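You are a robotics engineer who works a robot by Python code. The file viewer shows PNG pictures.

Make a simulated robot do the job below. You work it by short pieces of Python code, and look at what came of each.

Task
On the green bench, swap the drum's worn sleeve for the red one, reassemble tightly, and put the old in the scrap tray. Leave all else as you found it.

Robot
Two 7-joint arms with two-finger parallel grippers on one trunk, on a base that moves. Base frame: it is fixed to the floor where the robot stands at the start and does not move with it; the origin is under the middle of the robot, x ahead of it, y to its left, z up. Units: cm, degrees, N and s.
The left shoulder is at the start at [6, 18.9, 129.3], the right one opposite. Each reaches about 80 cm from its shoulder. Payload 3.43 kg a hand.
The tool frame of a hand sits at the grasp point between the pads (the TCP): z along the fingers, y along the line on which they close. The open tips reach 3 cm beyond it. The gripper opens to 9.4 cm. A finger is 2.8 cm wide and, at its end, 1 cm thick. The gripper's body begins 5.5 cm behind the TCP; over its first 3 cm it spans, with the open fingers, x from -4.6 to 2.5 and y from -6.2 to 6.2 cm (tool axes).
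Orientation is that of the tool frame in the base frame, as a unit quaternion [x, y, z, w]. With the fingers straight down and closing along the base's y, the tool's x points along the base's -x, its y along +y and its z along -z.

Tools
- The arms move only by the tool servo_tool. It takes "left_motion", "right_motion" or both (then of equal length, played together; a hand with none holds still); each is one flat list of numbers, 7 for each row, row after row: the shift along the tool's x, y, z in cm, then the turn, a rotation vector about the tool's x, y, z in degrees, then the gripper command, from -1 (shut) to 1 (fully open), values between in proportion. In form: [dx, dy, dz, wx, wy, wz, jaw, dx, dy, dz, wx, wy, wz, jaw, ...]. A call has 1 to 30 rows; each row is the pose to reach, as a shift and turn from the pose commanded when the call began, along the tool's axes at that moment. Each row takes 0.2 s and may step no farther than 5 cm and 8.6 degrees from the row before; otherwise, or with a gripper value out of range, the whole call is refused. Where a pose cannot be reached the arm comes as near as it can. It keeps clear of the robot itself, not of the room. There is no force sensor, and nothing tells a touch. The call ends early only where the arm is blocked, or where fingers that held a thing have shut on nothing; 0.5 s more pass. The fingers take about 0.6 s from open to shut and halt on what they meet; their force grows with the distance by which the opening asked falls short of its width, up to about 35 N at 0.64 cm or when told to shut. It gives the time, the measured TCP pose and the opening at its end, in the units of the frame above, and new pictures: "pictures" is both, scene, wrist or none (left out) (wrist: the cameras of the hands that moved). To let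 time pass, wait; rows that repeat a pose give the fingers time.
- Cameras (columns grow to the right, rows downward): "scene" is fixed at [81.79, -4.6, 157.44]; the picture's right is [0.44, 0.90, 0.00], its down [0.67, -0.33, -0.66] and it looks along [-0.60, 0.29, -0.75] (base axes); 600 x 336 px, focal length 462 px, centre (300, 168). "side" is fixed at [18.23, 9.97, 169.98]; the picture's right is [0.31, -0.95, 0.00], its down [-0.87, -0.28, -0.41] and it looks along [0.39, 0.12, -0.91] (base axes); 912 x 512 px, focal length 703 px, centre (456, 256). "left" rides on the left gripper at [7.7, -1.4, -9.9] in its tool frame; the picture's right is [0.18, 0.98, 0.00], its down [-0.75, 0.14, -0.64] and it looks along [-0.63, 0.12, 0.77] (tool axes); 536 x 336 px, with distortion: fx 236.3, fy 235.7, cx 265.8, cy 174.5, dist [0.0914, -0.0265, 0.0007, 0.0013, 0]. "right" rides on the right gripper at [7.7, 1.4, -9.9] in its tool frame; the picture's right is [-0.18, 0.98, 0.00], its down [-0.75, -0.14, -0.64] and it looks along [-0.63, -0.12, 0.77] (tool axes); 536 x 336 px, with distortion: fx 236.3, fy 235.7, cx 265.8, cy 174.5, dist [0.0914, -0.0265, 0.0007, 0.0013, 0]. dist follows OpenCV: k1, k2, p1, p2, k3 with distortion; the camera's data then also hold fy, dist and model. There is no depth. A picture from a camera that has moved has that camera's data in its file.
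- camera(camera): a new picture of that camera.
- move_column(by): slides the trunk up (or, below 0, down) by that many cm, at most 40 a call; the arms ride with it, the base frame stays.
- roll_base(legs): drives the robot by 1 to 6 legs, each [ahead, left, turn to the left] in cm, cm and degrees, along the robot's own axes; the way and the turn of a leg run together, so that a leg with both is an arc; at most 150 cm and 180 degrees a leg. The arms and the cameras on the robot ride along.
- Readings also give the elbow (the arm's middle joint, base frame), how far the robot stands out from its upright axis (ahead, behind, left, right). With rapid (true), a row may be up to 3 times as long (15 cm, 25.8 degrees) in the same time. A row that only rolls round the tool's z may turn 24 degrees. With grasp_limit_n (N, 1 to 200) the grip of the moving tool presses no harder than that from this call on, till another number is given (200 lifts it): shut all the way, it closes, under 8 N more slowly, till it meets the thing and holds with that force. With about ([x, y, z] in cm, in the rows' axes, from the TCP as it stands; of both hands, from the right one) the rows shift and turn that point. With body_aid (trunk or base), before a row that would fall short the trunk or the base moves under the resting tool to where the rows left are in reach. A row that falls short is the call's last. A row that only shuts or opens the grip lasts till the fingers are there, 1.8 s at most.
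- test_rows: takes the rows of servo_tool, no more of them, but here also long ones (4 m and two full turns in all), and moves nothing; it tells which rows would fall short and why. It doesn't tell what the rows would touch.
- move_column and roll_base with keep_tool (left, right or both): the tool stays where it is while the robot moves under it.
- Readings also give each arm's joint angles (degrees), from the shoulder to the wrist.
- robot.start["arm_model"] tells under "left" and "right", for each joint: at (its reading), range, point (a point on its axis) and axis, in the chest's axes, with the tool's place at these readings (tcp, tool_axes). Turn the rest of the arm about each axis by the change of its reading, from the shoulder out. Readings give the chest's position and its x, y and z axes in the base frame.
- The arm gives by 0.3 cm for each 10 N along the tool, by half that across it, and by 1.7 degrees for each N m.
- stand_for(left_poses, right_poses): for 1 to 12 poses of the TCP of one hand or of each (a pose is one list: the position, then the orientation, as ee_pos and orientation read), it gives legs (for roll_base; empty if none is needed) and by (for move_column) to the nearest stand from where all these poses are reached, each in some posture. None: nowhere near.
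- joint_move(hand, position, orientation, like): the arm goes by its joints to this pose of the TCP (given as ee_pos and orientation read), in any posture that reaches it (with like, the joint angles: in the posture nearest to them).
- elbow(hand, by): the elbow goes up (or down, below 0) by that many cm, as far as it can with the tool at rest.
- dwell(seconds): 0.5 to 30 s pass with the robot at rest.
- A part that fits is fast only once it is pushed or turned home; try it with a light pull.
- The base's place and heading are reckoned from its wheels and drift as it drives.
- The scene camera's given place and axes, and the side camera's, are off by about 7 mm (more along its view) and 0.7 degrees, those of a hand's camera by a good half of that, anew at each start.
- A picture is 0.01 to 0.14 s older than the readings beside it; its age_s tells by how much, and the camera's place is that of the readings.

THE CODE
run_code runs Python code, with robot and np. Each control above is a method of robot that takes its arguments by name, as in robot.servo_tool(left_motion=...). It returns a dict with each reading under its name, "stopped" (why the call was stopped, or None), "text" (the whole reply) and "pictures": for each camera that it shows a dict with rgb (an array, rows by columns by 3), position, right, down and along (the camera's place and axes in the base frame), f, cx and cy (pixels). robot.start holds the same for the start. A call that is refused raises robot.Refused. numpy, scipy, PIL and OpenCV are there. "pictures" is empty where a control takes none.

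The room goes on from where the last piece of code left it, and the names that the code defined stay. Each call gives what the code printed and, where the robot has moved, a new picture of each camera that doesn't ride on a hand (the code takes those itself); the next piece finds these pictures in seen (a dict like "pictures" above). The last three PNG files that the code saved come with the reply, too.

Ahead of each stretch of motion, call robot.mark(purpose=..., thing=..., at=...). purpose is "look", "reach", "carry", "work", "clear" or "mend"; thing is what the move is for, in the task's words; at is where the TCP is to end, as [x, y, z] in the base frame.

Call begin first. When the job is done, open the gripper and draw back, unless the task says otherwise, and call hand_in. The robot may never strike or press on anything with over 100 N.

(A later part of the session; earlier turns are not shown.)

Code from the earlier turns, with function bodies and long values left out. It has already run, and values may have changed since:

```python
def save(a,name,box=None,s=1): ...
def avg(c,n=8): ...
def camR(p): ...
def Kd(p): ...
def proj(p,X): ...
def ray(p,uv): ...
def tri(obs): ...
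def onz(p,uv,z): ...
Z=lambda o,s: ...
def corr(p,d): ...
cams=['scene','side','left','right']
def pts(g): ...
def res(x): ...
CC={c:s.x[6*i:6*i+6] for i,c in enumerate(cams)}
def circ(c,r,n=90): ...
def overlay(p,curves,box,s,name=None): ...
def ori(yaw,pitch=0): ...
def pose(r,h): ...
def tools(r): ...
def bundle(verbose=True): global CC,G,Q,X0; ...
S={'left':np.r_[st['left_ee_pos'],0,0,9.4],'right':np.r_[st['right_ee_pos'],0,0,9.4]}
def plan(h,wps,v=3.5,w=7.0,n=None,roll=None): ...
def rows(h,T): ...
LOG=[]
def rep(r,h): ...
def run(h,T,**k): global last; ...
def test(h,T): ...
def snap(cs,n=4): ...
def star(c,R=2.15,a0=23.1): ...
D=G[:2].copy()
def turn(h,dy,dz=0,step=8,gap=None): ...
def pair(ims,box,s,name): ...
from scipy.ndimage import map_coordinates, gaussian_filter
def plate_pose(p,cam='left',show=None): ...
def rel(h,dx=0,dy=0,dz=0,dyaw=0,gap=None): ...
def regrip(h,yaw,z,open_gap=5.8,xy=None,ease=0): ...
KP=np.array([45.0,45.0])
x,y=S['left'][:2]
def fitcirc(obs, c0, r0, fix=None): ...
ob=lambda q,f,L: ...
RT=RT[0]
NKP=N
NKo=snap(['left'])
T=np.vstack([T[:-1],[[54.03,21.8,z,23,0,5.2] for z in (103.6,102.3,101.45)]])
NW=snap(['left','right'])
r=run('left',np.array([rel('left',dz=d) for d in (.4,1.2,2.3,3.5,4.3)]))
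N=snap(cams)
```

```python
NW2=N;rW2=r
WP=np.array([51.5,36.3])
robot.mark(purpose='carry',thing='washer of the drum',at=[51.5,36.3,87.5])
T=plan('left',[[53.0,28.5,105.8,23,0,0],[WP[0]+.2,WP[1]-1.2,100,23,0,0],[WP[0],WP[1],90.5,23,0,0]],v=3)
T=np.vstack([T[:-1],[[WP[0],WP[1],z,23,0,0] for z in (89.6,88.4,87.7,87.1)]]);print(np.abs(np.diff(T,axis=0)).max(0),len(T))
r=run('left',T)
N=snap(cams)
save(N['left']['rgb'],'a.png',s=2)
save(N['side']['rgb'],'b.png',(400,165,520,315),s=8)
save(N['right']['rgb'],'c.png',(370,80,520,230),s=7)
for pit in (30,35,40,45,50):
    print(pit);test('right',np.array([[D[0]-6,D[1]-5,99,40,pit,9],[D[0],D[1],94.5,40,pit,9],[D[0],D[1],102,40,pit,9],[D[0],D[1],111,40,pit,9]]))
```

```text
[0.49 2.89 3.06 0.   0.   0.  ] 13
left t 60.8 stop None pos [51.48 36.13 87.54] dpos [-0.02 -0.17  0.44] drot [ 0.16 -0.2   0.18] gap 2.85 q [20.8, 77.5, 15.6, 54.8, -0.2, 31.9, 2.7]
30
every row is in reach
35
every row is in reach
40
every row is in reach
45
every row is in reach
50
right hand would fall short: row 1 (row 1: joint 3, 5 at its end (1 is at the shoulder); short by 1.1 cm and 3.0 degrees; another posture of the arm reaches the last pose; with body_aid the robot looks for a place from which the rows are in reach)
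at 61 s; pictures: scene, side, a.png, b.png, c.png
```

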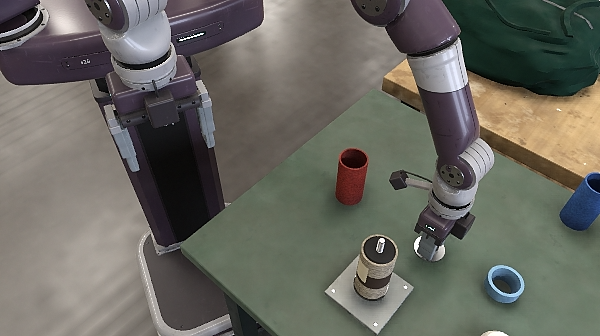

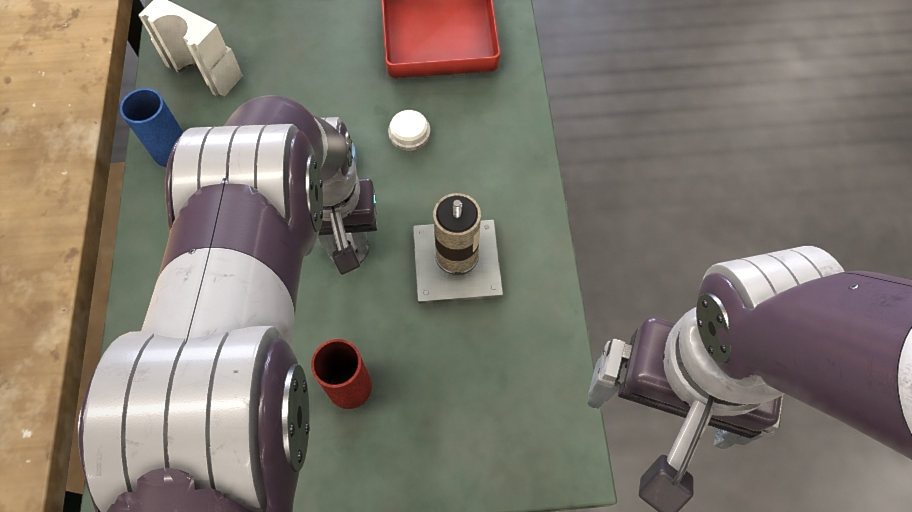

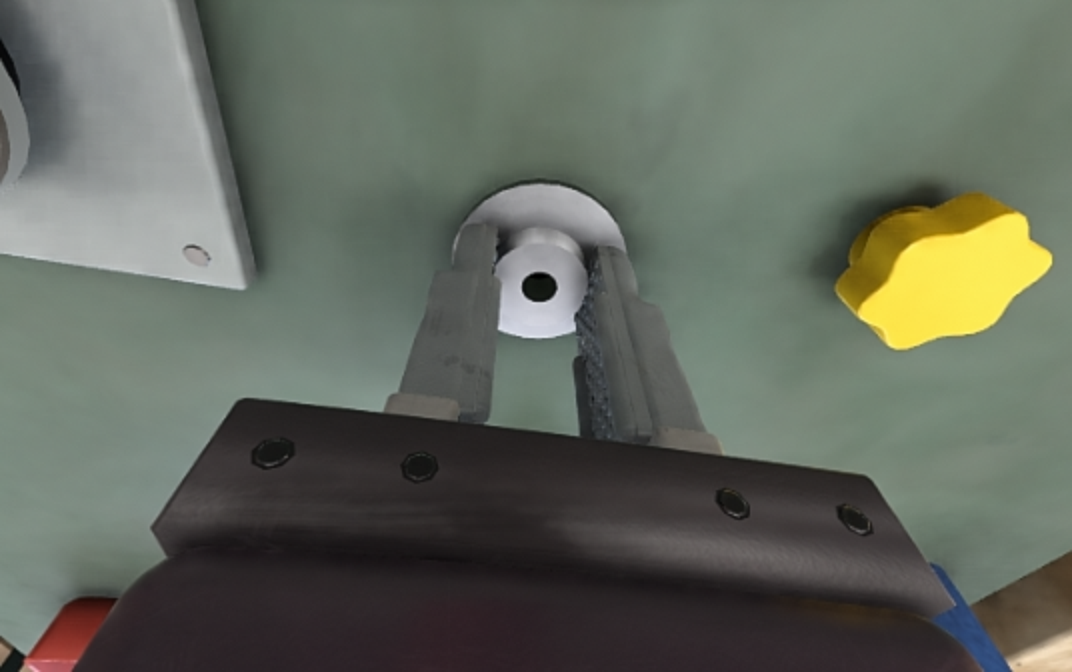

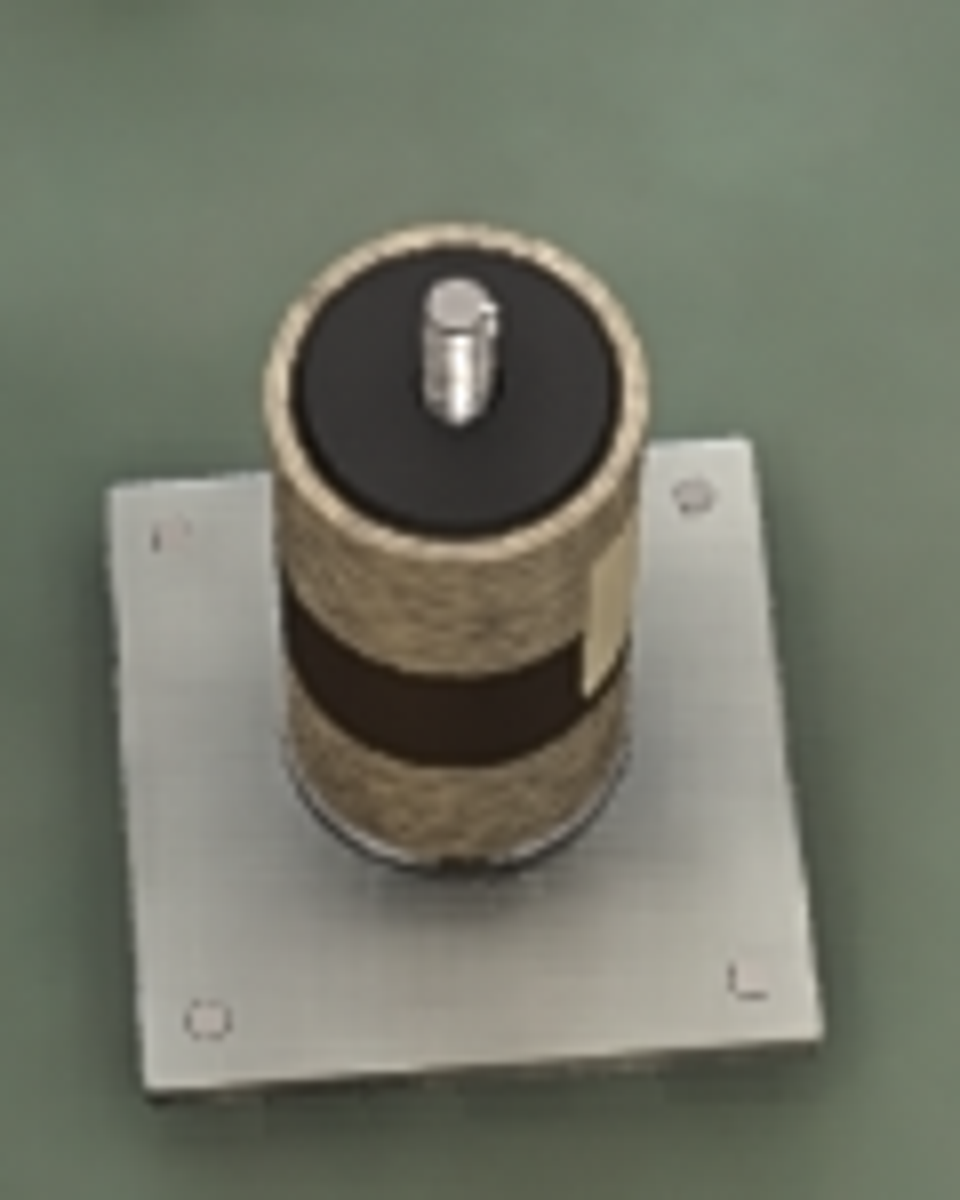

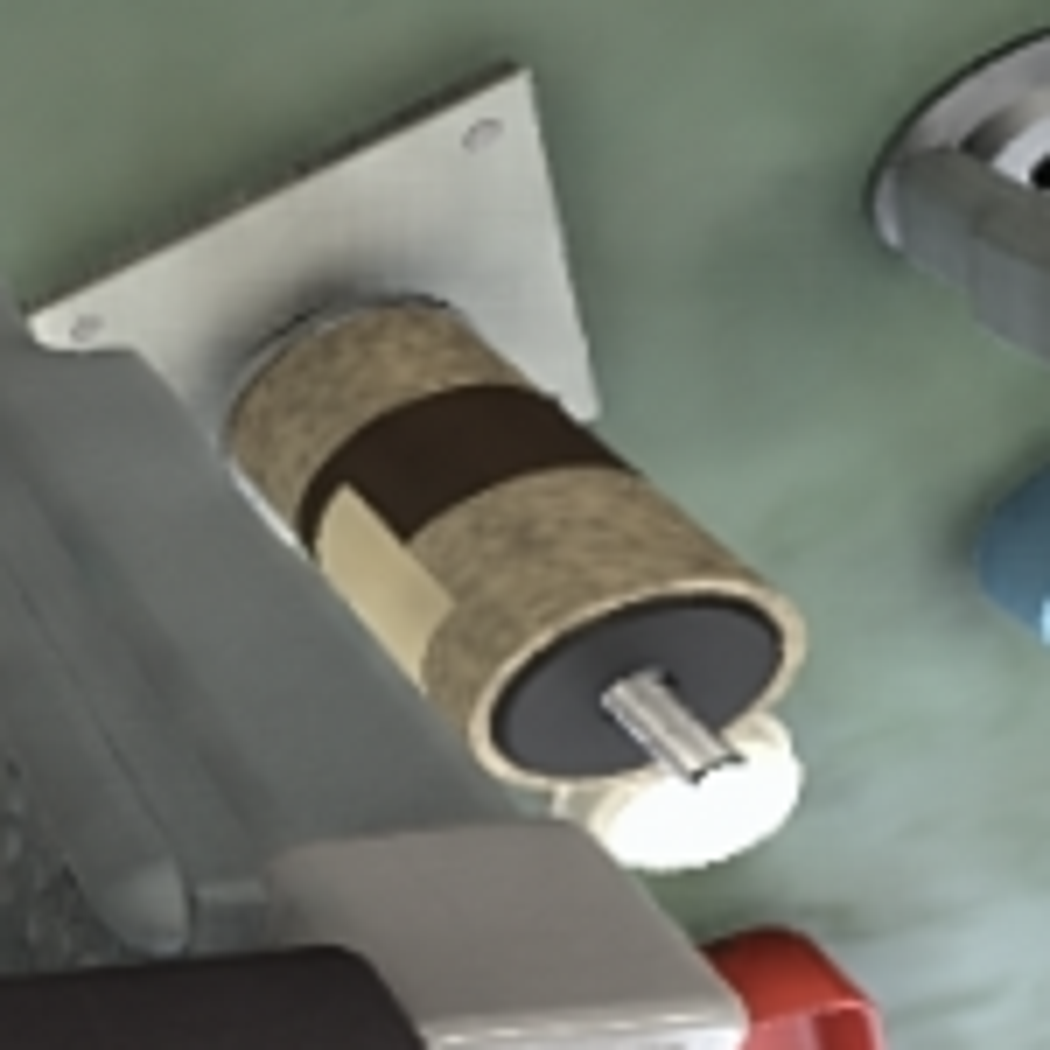

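```python
NWP=N;rWP=r
def run2(TL,TR,**k):
    global last
    r=robot.servo_tool(left_motion=rows('left',TL),right_motion=rows('right',TR),**k)
    S['left']=np.array(TL[-1],float);S['right']=np.array(TR[-1],float);last=r;LOG.append(r);rep(r,'left');rep(r,'right')
    if r['stopped']: print(r['text']);raise RuntimeError('stopped')
    return r
robot.mark(purpose='clear',thing='washer of the drum',at=[51.5,36.3,93.0])
r=run('left',np.array([rel('left',gap=4.6)]))
NWo=snap(['left'])
PIT=35;YR=40
zd=ori(YR,PIT).apply([0,0,1])
GO=np.array([D[0],D[1],95.0])-0.8*zd
pre=GO-8.5*zd
TL=plan('left',[[WP[0],WP[1],94,23,0,5],[46,34,101,23,0,7],[37,30.3,102,23,0,8],[RT[0]+.03,RT[1]+.08,100,23,0,8]],n=13)
TR=plan('right',[list(pre-5*zd+[0,0,1])+[YR-5,PIT-5,9],list(pre)+[YR,PIT,8.6]],n=13)
print(TL,TR)
t=robot.test_rows(left_motion=rows('left',TL),right_motion=rows('right',TR))['text'];print(t)
if t.startswith('every'):
    robot.mark(purpose='reach',thing='worn sleeve (right hand) and red sleeve (left hand)',at=[float(v) for v in GO])
    r=run2(TL,TR)
    N=snap(cams)
    save(N['left']['rgb'],'a.png',s=2);save(N['right']['rgb'],'b.png',s=2)
    print(plate_pose(N['right'],'right'))
```

```text
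left t 61.3 stop None pos [51.31 36.18 87.4 ] dpos [-0.19 -0.12  0.3 ] drot [ 0.05 -0.22  0.18] gap 4.54 q [20.8, 77.5, 15.7, 54.8, -0.1, 31.7, 2.4]
[[ 51.5   36.3   88.32  23.     0.     4.61]
 [ 51.5   36.3   90.92  23.     0.     4.73]
 [ 51.5   36.3   93.31  23.     0.     4.93]
 [ 51.19  36.17  95.58  23.     0.     5.25]
 [ 49.85  35.61  97.95  23.     0.     5.84]
 [ 47.94  34.81  99.93  23.     0.     6.5 ]
 [ 45.99  34.   101.    23.     0.     7.  ]
 [ 43.93  33.14 101.42  23.     0.     7.36]
 [ 41.53  32.15 101.73  23.     0.     7.68]
 [ 39.07  31.14 101.94  23.     0.     7.92]
 [ 36.82  30.23 101.99  23.     0.     8.  ]
 [ 34.81  29.44 100.81  23.     0.     8.  ]
 [ 33.94  29.11 100.    23.     0.     8.  ]] [[ 35.68  -0.91 114.4    2.18   1.77   9.4 ]
 [ 37.28   1.8  114.22   6.83   5.56   9.39]
 [ 38.79   4.31 113.87  11.2    9.16   9.37]
 [ 40.24   6.62 113.36  15.31  12.58   9.34]
 [ 41.62   8.74 112.71  19.15  15.83   9.3 ]
 [ 42.94  10.66 111.93  22.75  18.92   9.26]
 [ 44.19  12.38 111.03  26.1   21.85   9.21]
 [ 45.39  13.91 110.04  29.22  24.64   9.15]
 [ 46.53  15.24 108.96  32.11  27.28   9.08]
 [ 47.61  16.38 107.82  34.78  29.79   9.01]
 [ 48.62  17.32 106.14  37.15  32.09   8.88]
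 [ 49.52  18.05 103.74  39.17  34.13   8.69]
 [ 49.9   18.32 102.62  40.    35.     8.6 ]]
every row is in reach
left t 65.0 stop None pos [ 33.88  28.89 100.14] dpos [-0.06 -0.22  0.14] drot [-0.09 -0.14  0.18] gap 7.93 q [19.6, 28.0, 38.1, 108.5, 0.5, 5.2, 3.2]
right t 65.0 stop None pos [ 49.96  18.29 102.83] dpos [ 0.06 -0.03  0.21] drot [-0.24  0.28 -0.32] gap 8.7 q [-40.2, 45.0, 37.3, 62.8, -36.9, 0.2, 37.2]
(array([0.14, 0.18, 0.04]), 51, np.float64(0.10578951302184791))
at 65 s; pictures: scene, side, a.png, b.png
```

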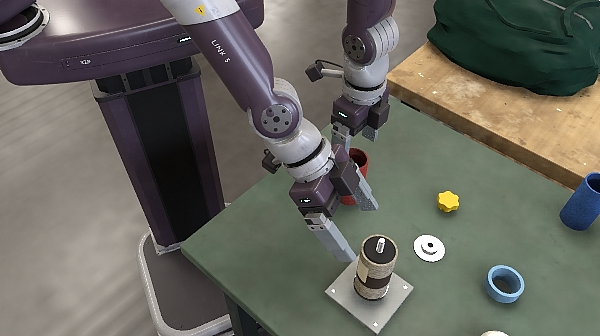

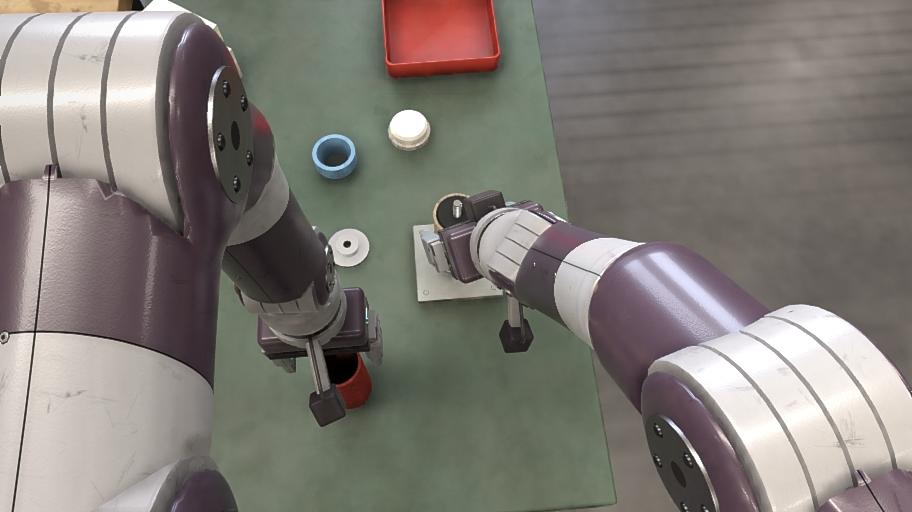

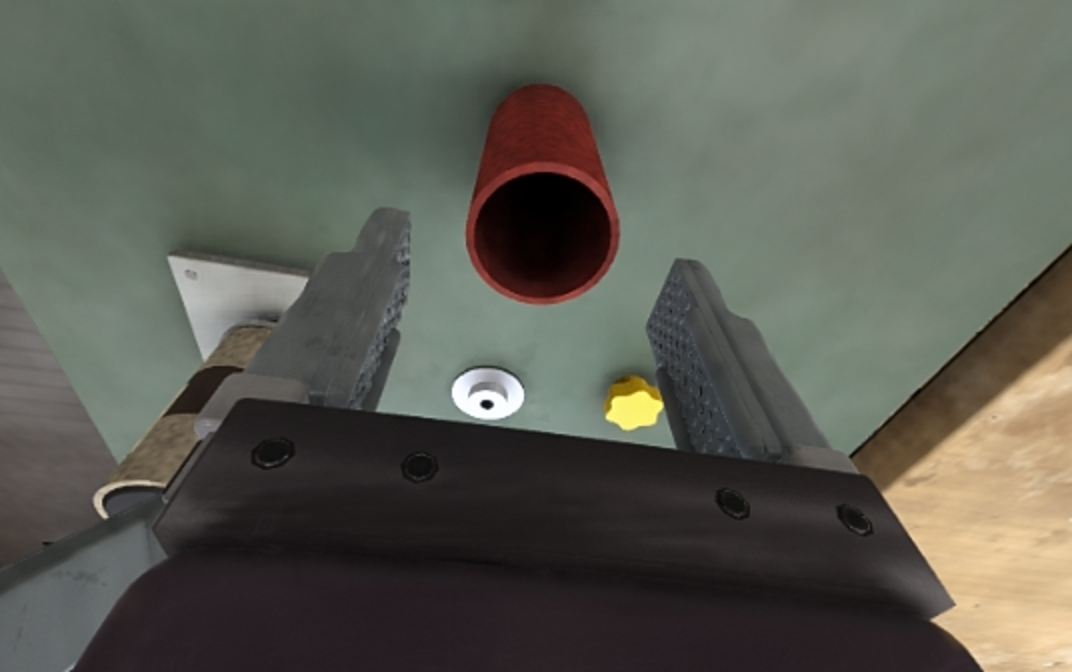

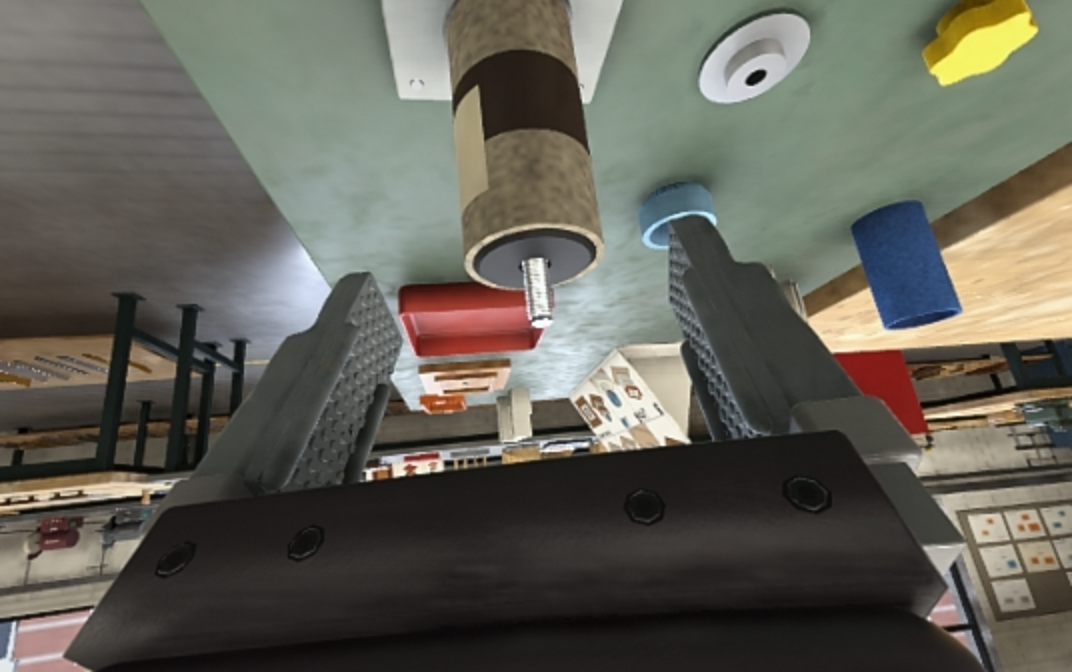

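```python
N7=N;r7_=r
def edge_circle(q,c,rad,feat,angs,span=4,sign=1,minc=8):
    out=[]
    for a in np.radians(angs):
        e=np.array([np.cos(a),np.sin(a),0]);u=proj(q,c+rad*e)[0]
        t=proj(q,c+rad*np.array([np.cos(a+.01),np.sin(a+.01),0]))[0]-u;t/=np.linalg.norm(t);n=np.array([-t[1],t[0]])
        if n@(proj(q,c+(rad+.1)*e)[0]-u)<0:n=-n
        ss=np.arange(-span,span+.01,.25);L=u+ss[:,None]*n
        pr=-sign*np.gradient(map_coordinates(feat,[L[:,1]-.5,L[:,0]-.5],order=3))*4;k=pr.argmax()
        if pr[k]<minc or k in (0,len(ss)-1):continue
        w=np.clip(pr-pr[k]*.5,0,None)*(np.abs(ss-ss[k])<1.6);out.append((q,u+n*(w@ss/w.sum())))
    return out
ql=corr(N['left'],CC['left']);im=N['left']['rgb'];red=gaussian_filter(im[...,0]-im[...,1],.5)
o=edge_circle(ql,RT[:3],2.75,red,np.arange(23-95,23+95,6))
print('outer',fitcirc(o,RT[:3],2.75,{2:94.8}),len(o))
o=edge_circle(ql,RT[:3],2.4,gaussian_filter(im[...,0],.5),np.arange(0,360,8),sign=-1)
c=fitcirc(o,RT[:3],2.4,{2:94.8});print('inner',c,len(o))
o=edge_circle(ql,np.r_[RT[:2],84.05],2.75,red,np.arange(203-60,203+60,6))
print('foot',fitcirc(o,RT[:3],2.75,{2:84.05}),len(o))
save(N['right']['rgb'][::-1,::-1],'a.png',(536-360,336-250,536-170,336-130),s=7)
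save(N['right']['rgb'][::-1,::-1],'b.png',(536-180,336-300,536,336-100),s=5)
```

```text
outer (array([33.81, 29.03, 94.8 ,  2.72]), 0.06) 32
inner (array([33.8 , 29.02, 94.8 ,  2.43]), 0.09) 44
foot (array([33.81, 29.03, 84.05,  2.7 ]), 0.06) 20
at 65 s; pictures: a.png, b.png
```

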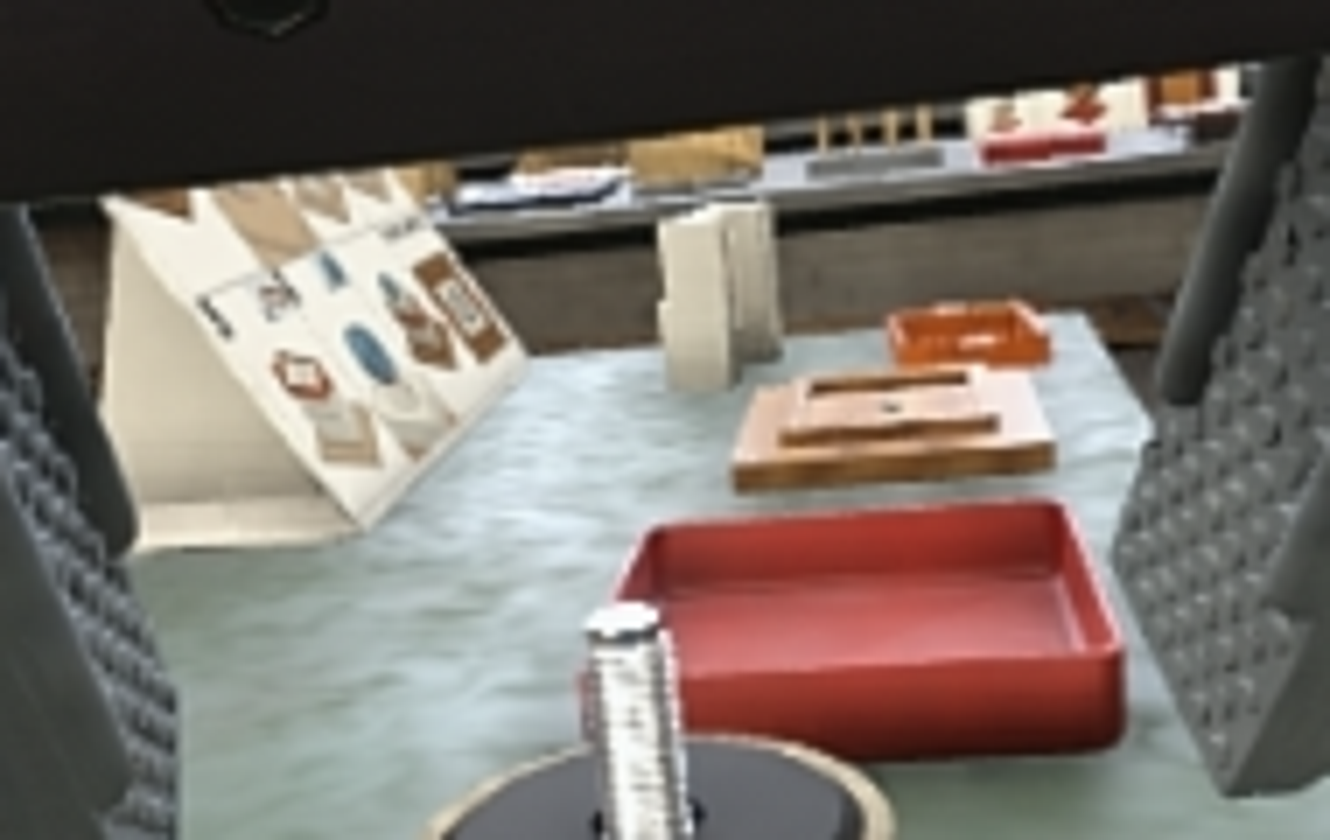

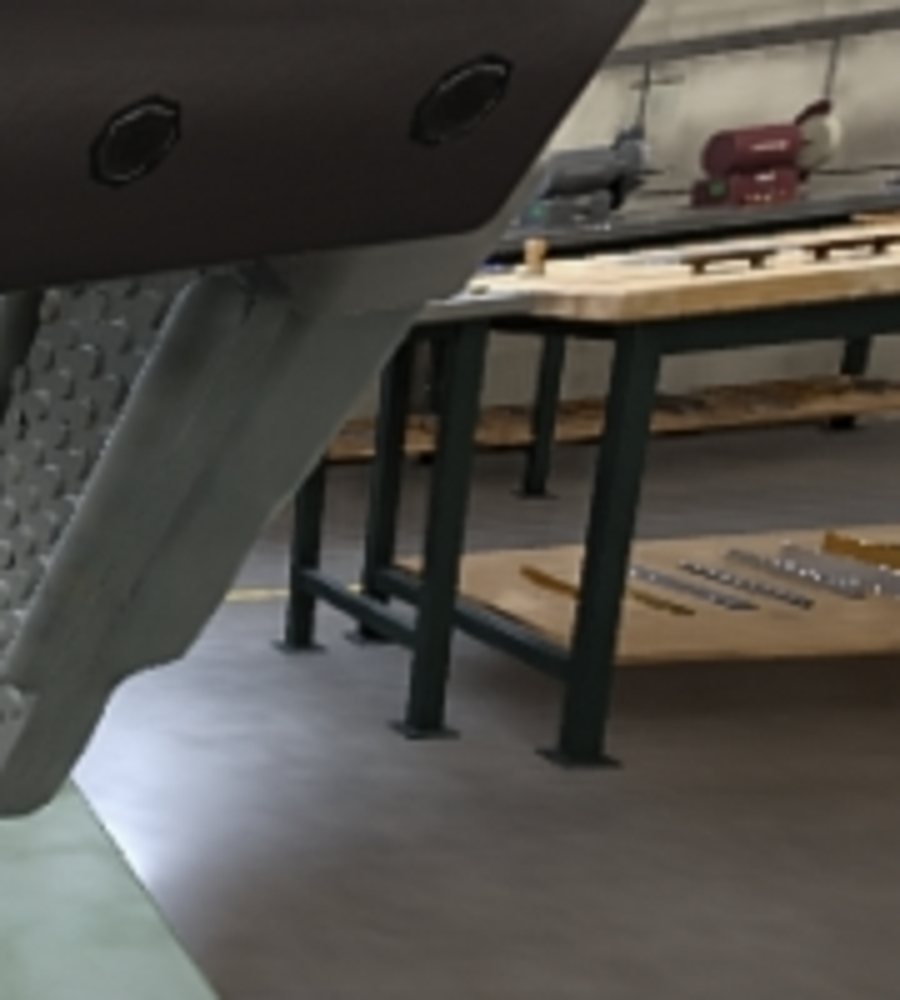

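```python
GOc=GO-[.15,.12,.1]
TL=plan('left',[[33.87,29.24,93.1,23,0,7.2]],n=5)
TR=plan('right',[list(GOc)+[YR,PIT,7.6]],n=5)
r=run2(TL,TR)
N8=snap(['left','right'])
r=run2(np.array([rel('left',gap=0)]),np.array([rel('right',gap=0)]))
N=snap(cams)
pair([N8['left']['rgb'],N['left']['rgb']],(170,0,390,260),3.3,'a.png')
pair([N8['right']['rgb'],N['right']['rgb']],(150,0,370,260),3.3,'b.png')
```

```text
left t 66.6 stop None pos [33.95 29.21 93.36] dpos [ 0.08 -0.03  0.26] drot [-0.16  0.2   0.32] gap 7.23 q [20.2, 35.5, 49.3, 93.6, 2.9, 1.7, 0.2]
right t 66.6 stop None pos [53.45 21.31 95.79] dpos [-0.04 -0.02  0.23] drot [ 0.16  0.15 -0.21] gap 7.7 q [-40.3, 78.5, 0.8, 65.4, -35.8, 0.2, 36.2]
left t 68.2 stop None pos [33.87 29.21 93.39] dpos [ 0.   -0.03  0.29] drot [-0.14  0.09 -0.27] gap 5.41 q [20.1, 36.1, 48.6, 94.1, 1.7, 1.3, 1.0]
right t 68.2 stop None pos [53.43 21.3  95.8 ] dpos [-0.06 -0.03  0.24] drot [ 0.02  0.22 -0.23] gap 5.67 q [-40.3, 79.3, -1.3, 66.9, -35.5, 0.1, 35.9]
at 68 s; pictures: scene, side, a.png, b.png
```

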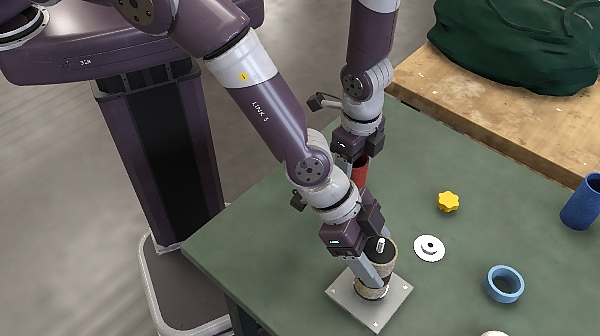

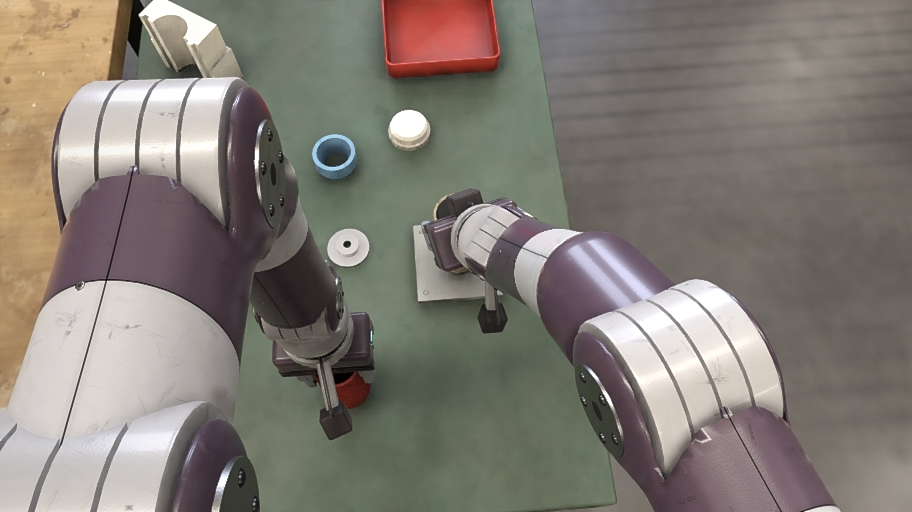

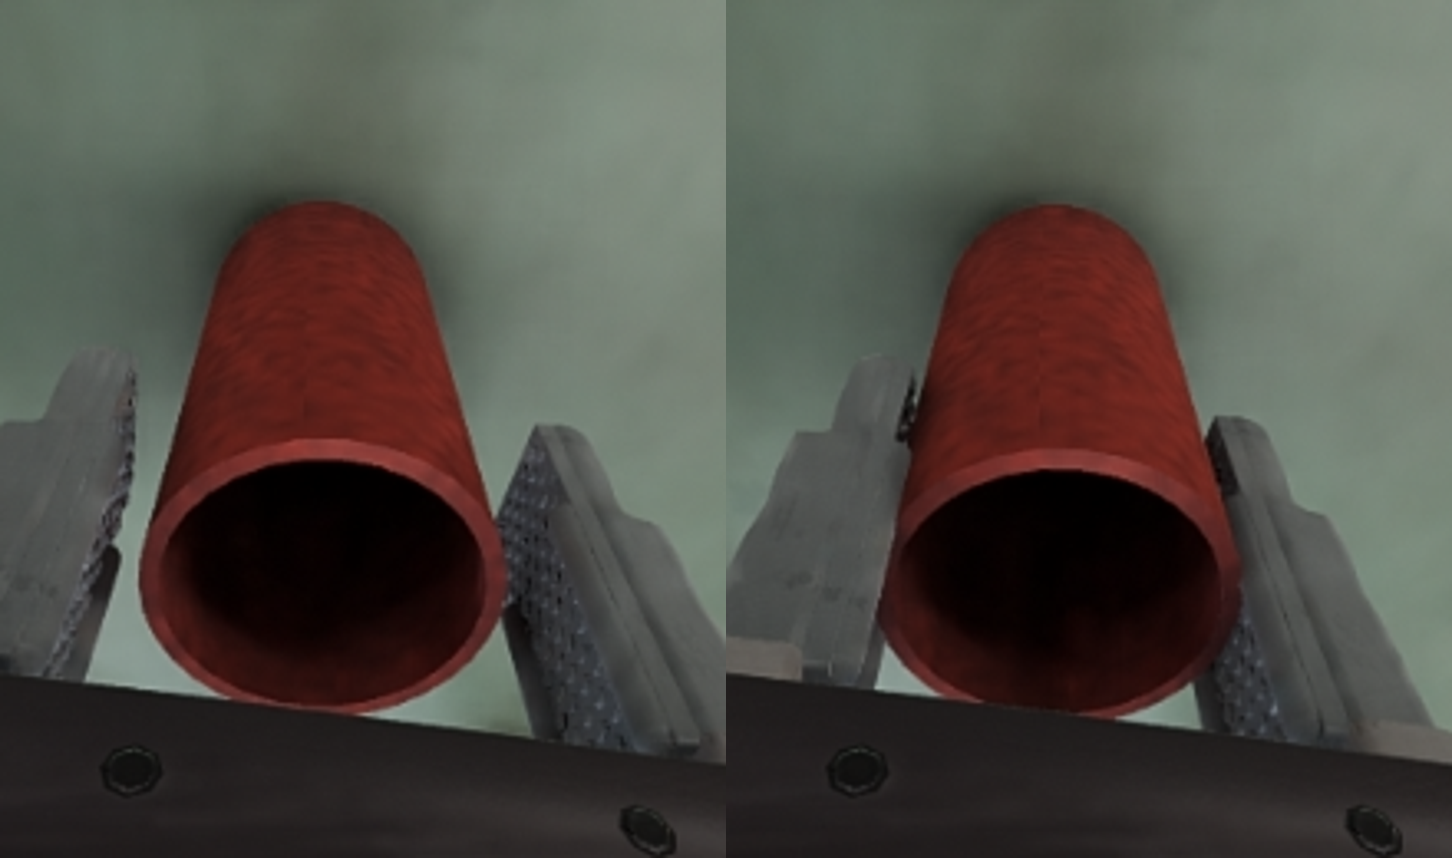

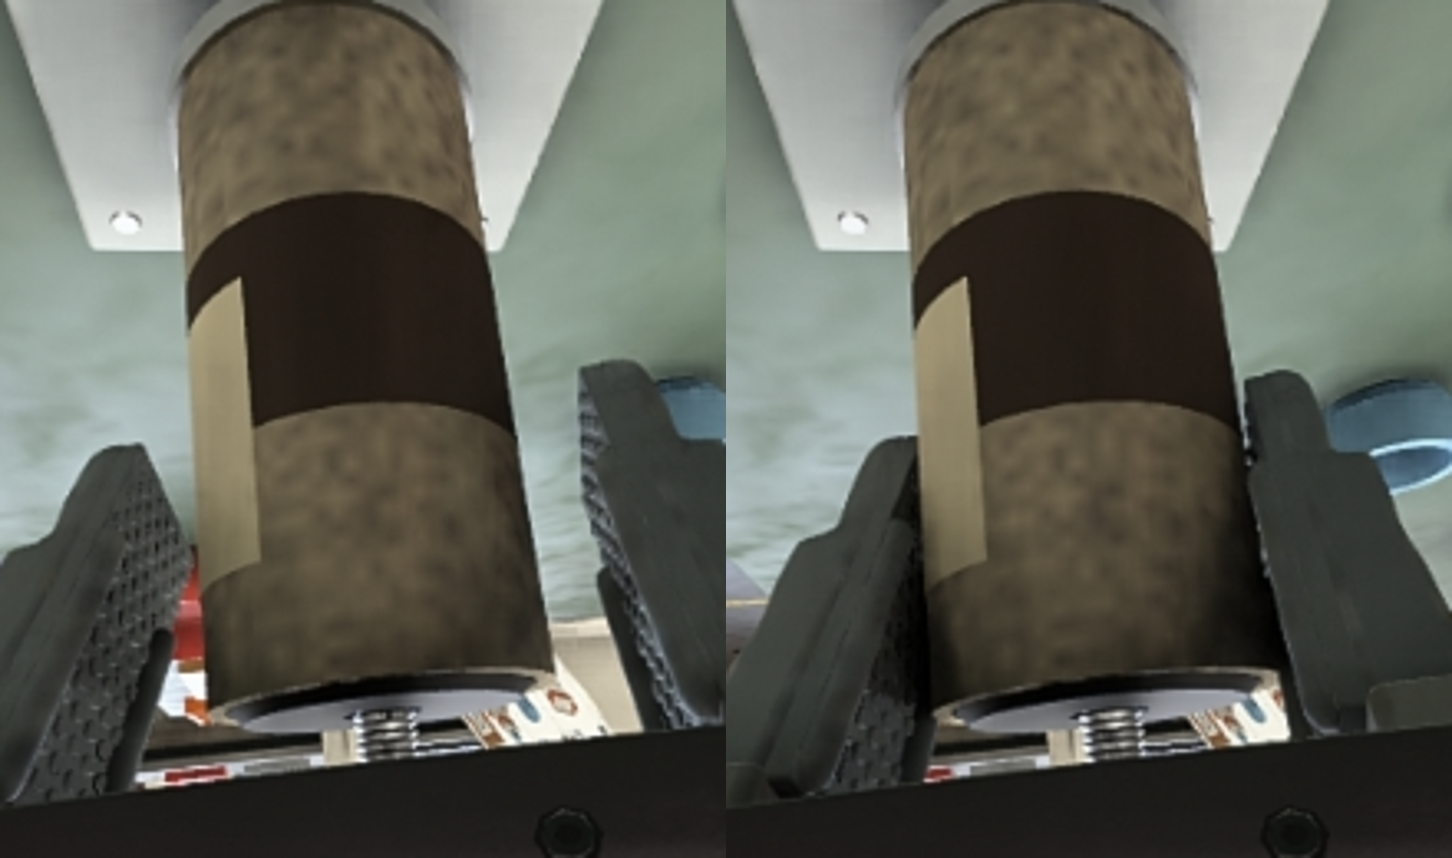

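```python
N9=N;r9=r
robot.mark(purpose='work',thing='worn sleeve (pull off the drum)',at=[float(v) for v in GOc+[0,0,15.5]])
r=run('right',np.array([rel('right',dz=d) for d in (.3,.8,1.5,2.3)]))
rise=r['right_ee_pos'][2]-r9['right_ee_pos'][2];print(rise)
Na=snap(['right'],1)
if rise>1.5:
    r=run('right',np.array([rel('right',dz=d) for d in (.8,2,3.4,4.9,6.4,7.9,9.4,10.9,12.3,13.2)]))
N=snap(cams)
pair([Na['right']['rgb'],N['right']['rgb']],(150,0,370,260),3.3,'b.png')
rep(r,'left')
```

```text
right t 69.5 stop None pos [53.33 21.36 98.01] dpos [-0.16  0.03  0.15] drot [ 0.06  0.12 -0.24] gap 5.67 q [-40.4, 76.7, -3.6, 71.5, -34.7, 0.5, 35.2]
2.210000000000008
right t 72.0 stop None pos [ 53.47  21.17 111.23] dpos [-0.02 -0.16  0.17] drot [ 0.09  0.24 -0.1 ] gap 5.67 q [-40.3, 62.8, -13.0, 85.4, -0.9, 9.8, 1.3]
left t 72.0 stop None pos [33.87 29.21 93.39] dpos [ 0.   -0.03  0.29] drot [-0.14  0.09 -0.27] gap 5.4 q [20.2, 35.9, 48.8, 93.9, 2.3, 1.4, 0.3]
at 72 s; pictures: scene, side, b.png
```

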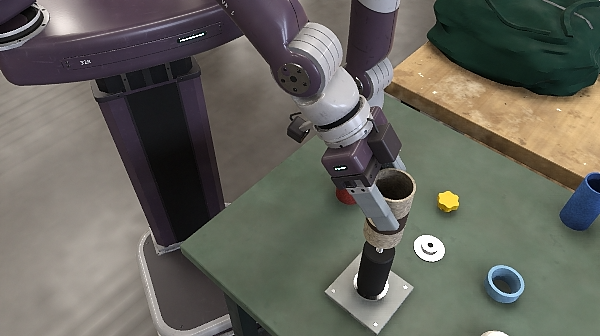

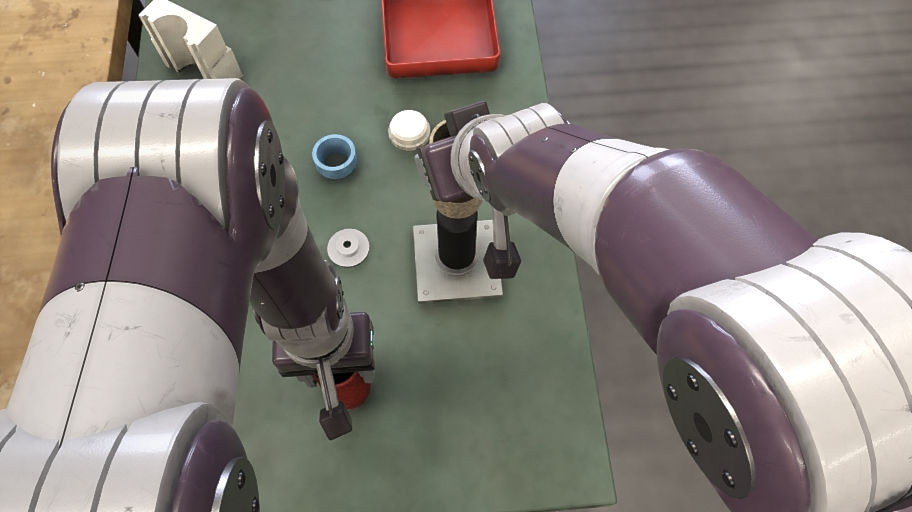

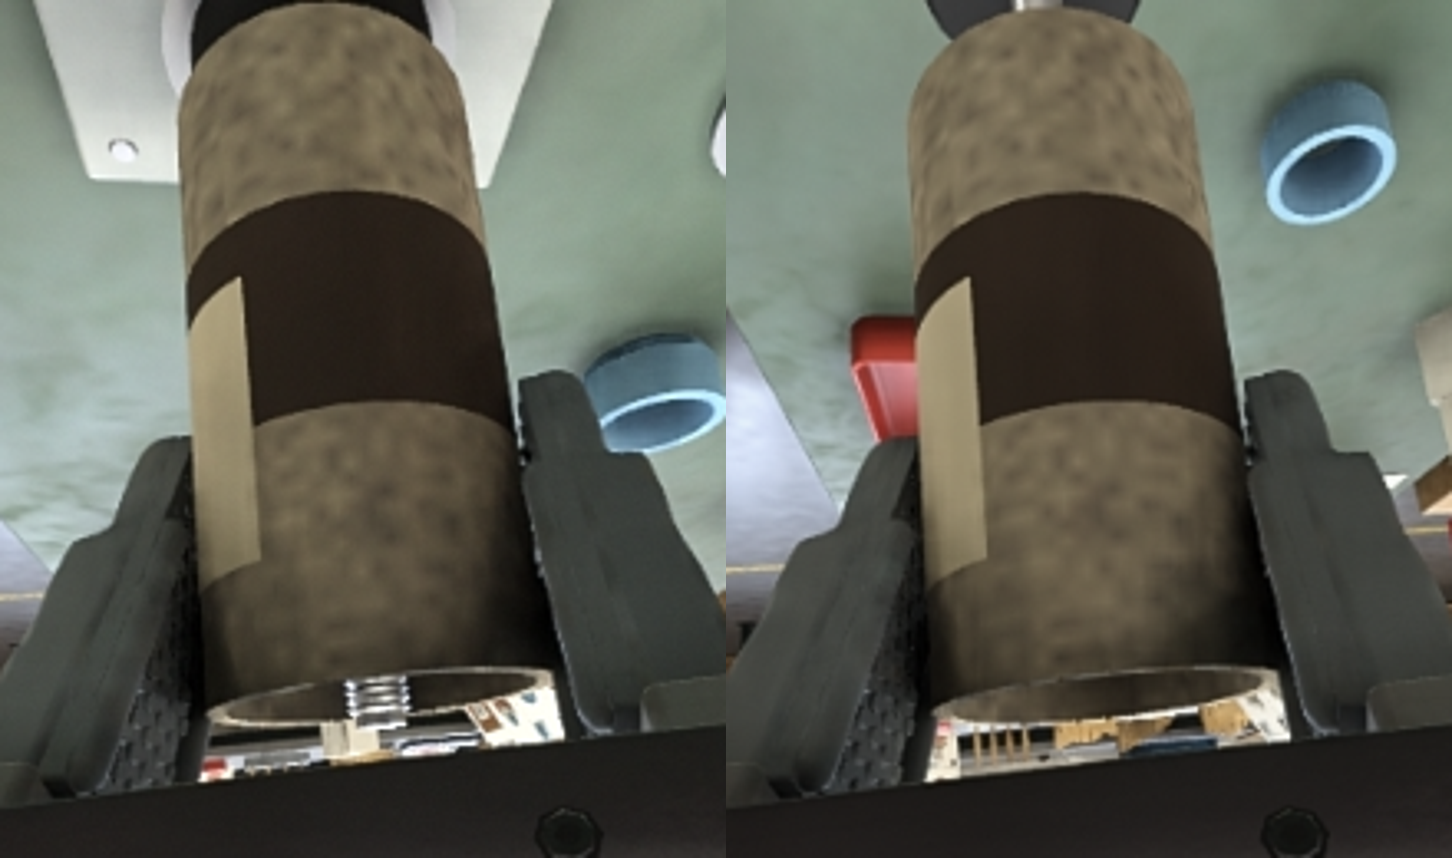

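```python
N10=N;r10=r
robot.mark(purpose='carry',thing='red sleeve',at=[54.0,21.8,96.6])
xl,yl=S['left'][:2]
TL=plan('left',[[xl+.3,yl,99,23,0,0],[40,27,109,23,0,0],[50,23.2,112,23,0,0],[53.9,21.85,111,23,0,0]],n=13)
TL=np.vstack([TL,[[54.0,21.83,z,23,0,0] for z in (109.7,108.5)]])
TR=plan('right',[[53,13,111.5,40,35,0],[50,-3,109,38,35,0]],n=10);TR=np.vstack([TR,np.repeat(TR[-1:],5,0)])
t=robot.test_rows(left_motion=rows('left',TL),right_motion=rows('right',TR))['text'];print(t);print(np.hstack([TL[:,:3],TR[:,:3]]))
if t.startswith('every'):
    r=run2(TL,TR)
    N=snap(cams,8)
    save(N['left']['rgb'],'a.png',(170,0,390,240),s=4.5);save(N['right']['rgb'],'b.png',s=2.5);save(N['scene']['rgb'],'c.png',(320,170,440,336),s=7)
    d=plate_pose(N['left']);print(d,np.array(r['left_ee_pos'])+d[0])
```

```text
every row is in reach
[[ 33.89  29.24  94.4   53.46  20.07 111.19]
 [ 34.02  29.24  97.21  53.32  17.28 111.4 ]
 [ 34.29  29.22  99.85  53.12  14.5  111.49]
 [ 35.16  28.92 102.6   52.88  11.75 111.48]
 [ 36.59  28.35 105.28  52.55   9.01 111.34]
 [ 38.33  27.66 107.55  52.12   6.29 111.04]
 [ 40.14  26.95 109.09  51.6    3.58 110.61]
 [ 42.28  26.12 110.19  51.     0.88 110.04]
 [ 44.84  25.13 111.13  50.33  -1.8  109.35]
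 [ 47.56  24.1  111.78  50.    -3.   109.  ]
 [ 50.2   23.13 112.    50.    -3.   109.  ]
 [ 52.75  22.24 111.44  50.    -3.   109.  ]
 [ 53.9   21.85 111.    50.    -3.   109.  ]
 [ 54.    21.83 109.7   50.    -3.   109.  ]
 [ 54.    21.83 108.5   50.    -3.   109.  ]]
left t 76.1 stop None pos [ 53.85  21.8  108.58] dpos [-0.15 -0.03  0.08] drot [-0.14  0.09 -0.27] gap 5.4 q [3.5, 47.4, 9.8, 79.9, 0.1, 42.9, 19.2]
right t 76.1 stop None pos [ 49.8   -3.09 108.83] dpos [-0.2  -0.09 -0.17] drot [-0.26  0.19  0.25] gap 5.67 q [-14.1, 37.8, 11.6, 113.5, 138.1, 20.3, -160.1]
(array([-0.1 ,  0.05, -0.07]), 76, np.float64(0.12878980874234858)) [ 53.75  21.85 108.51]
at 76 s; pictures: scene, side, a.png, b.png, c.png
```

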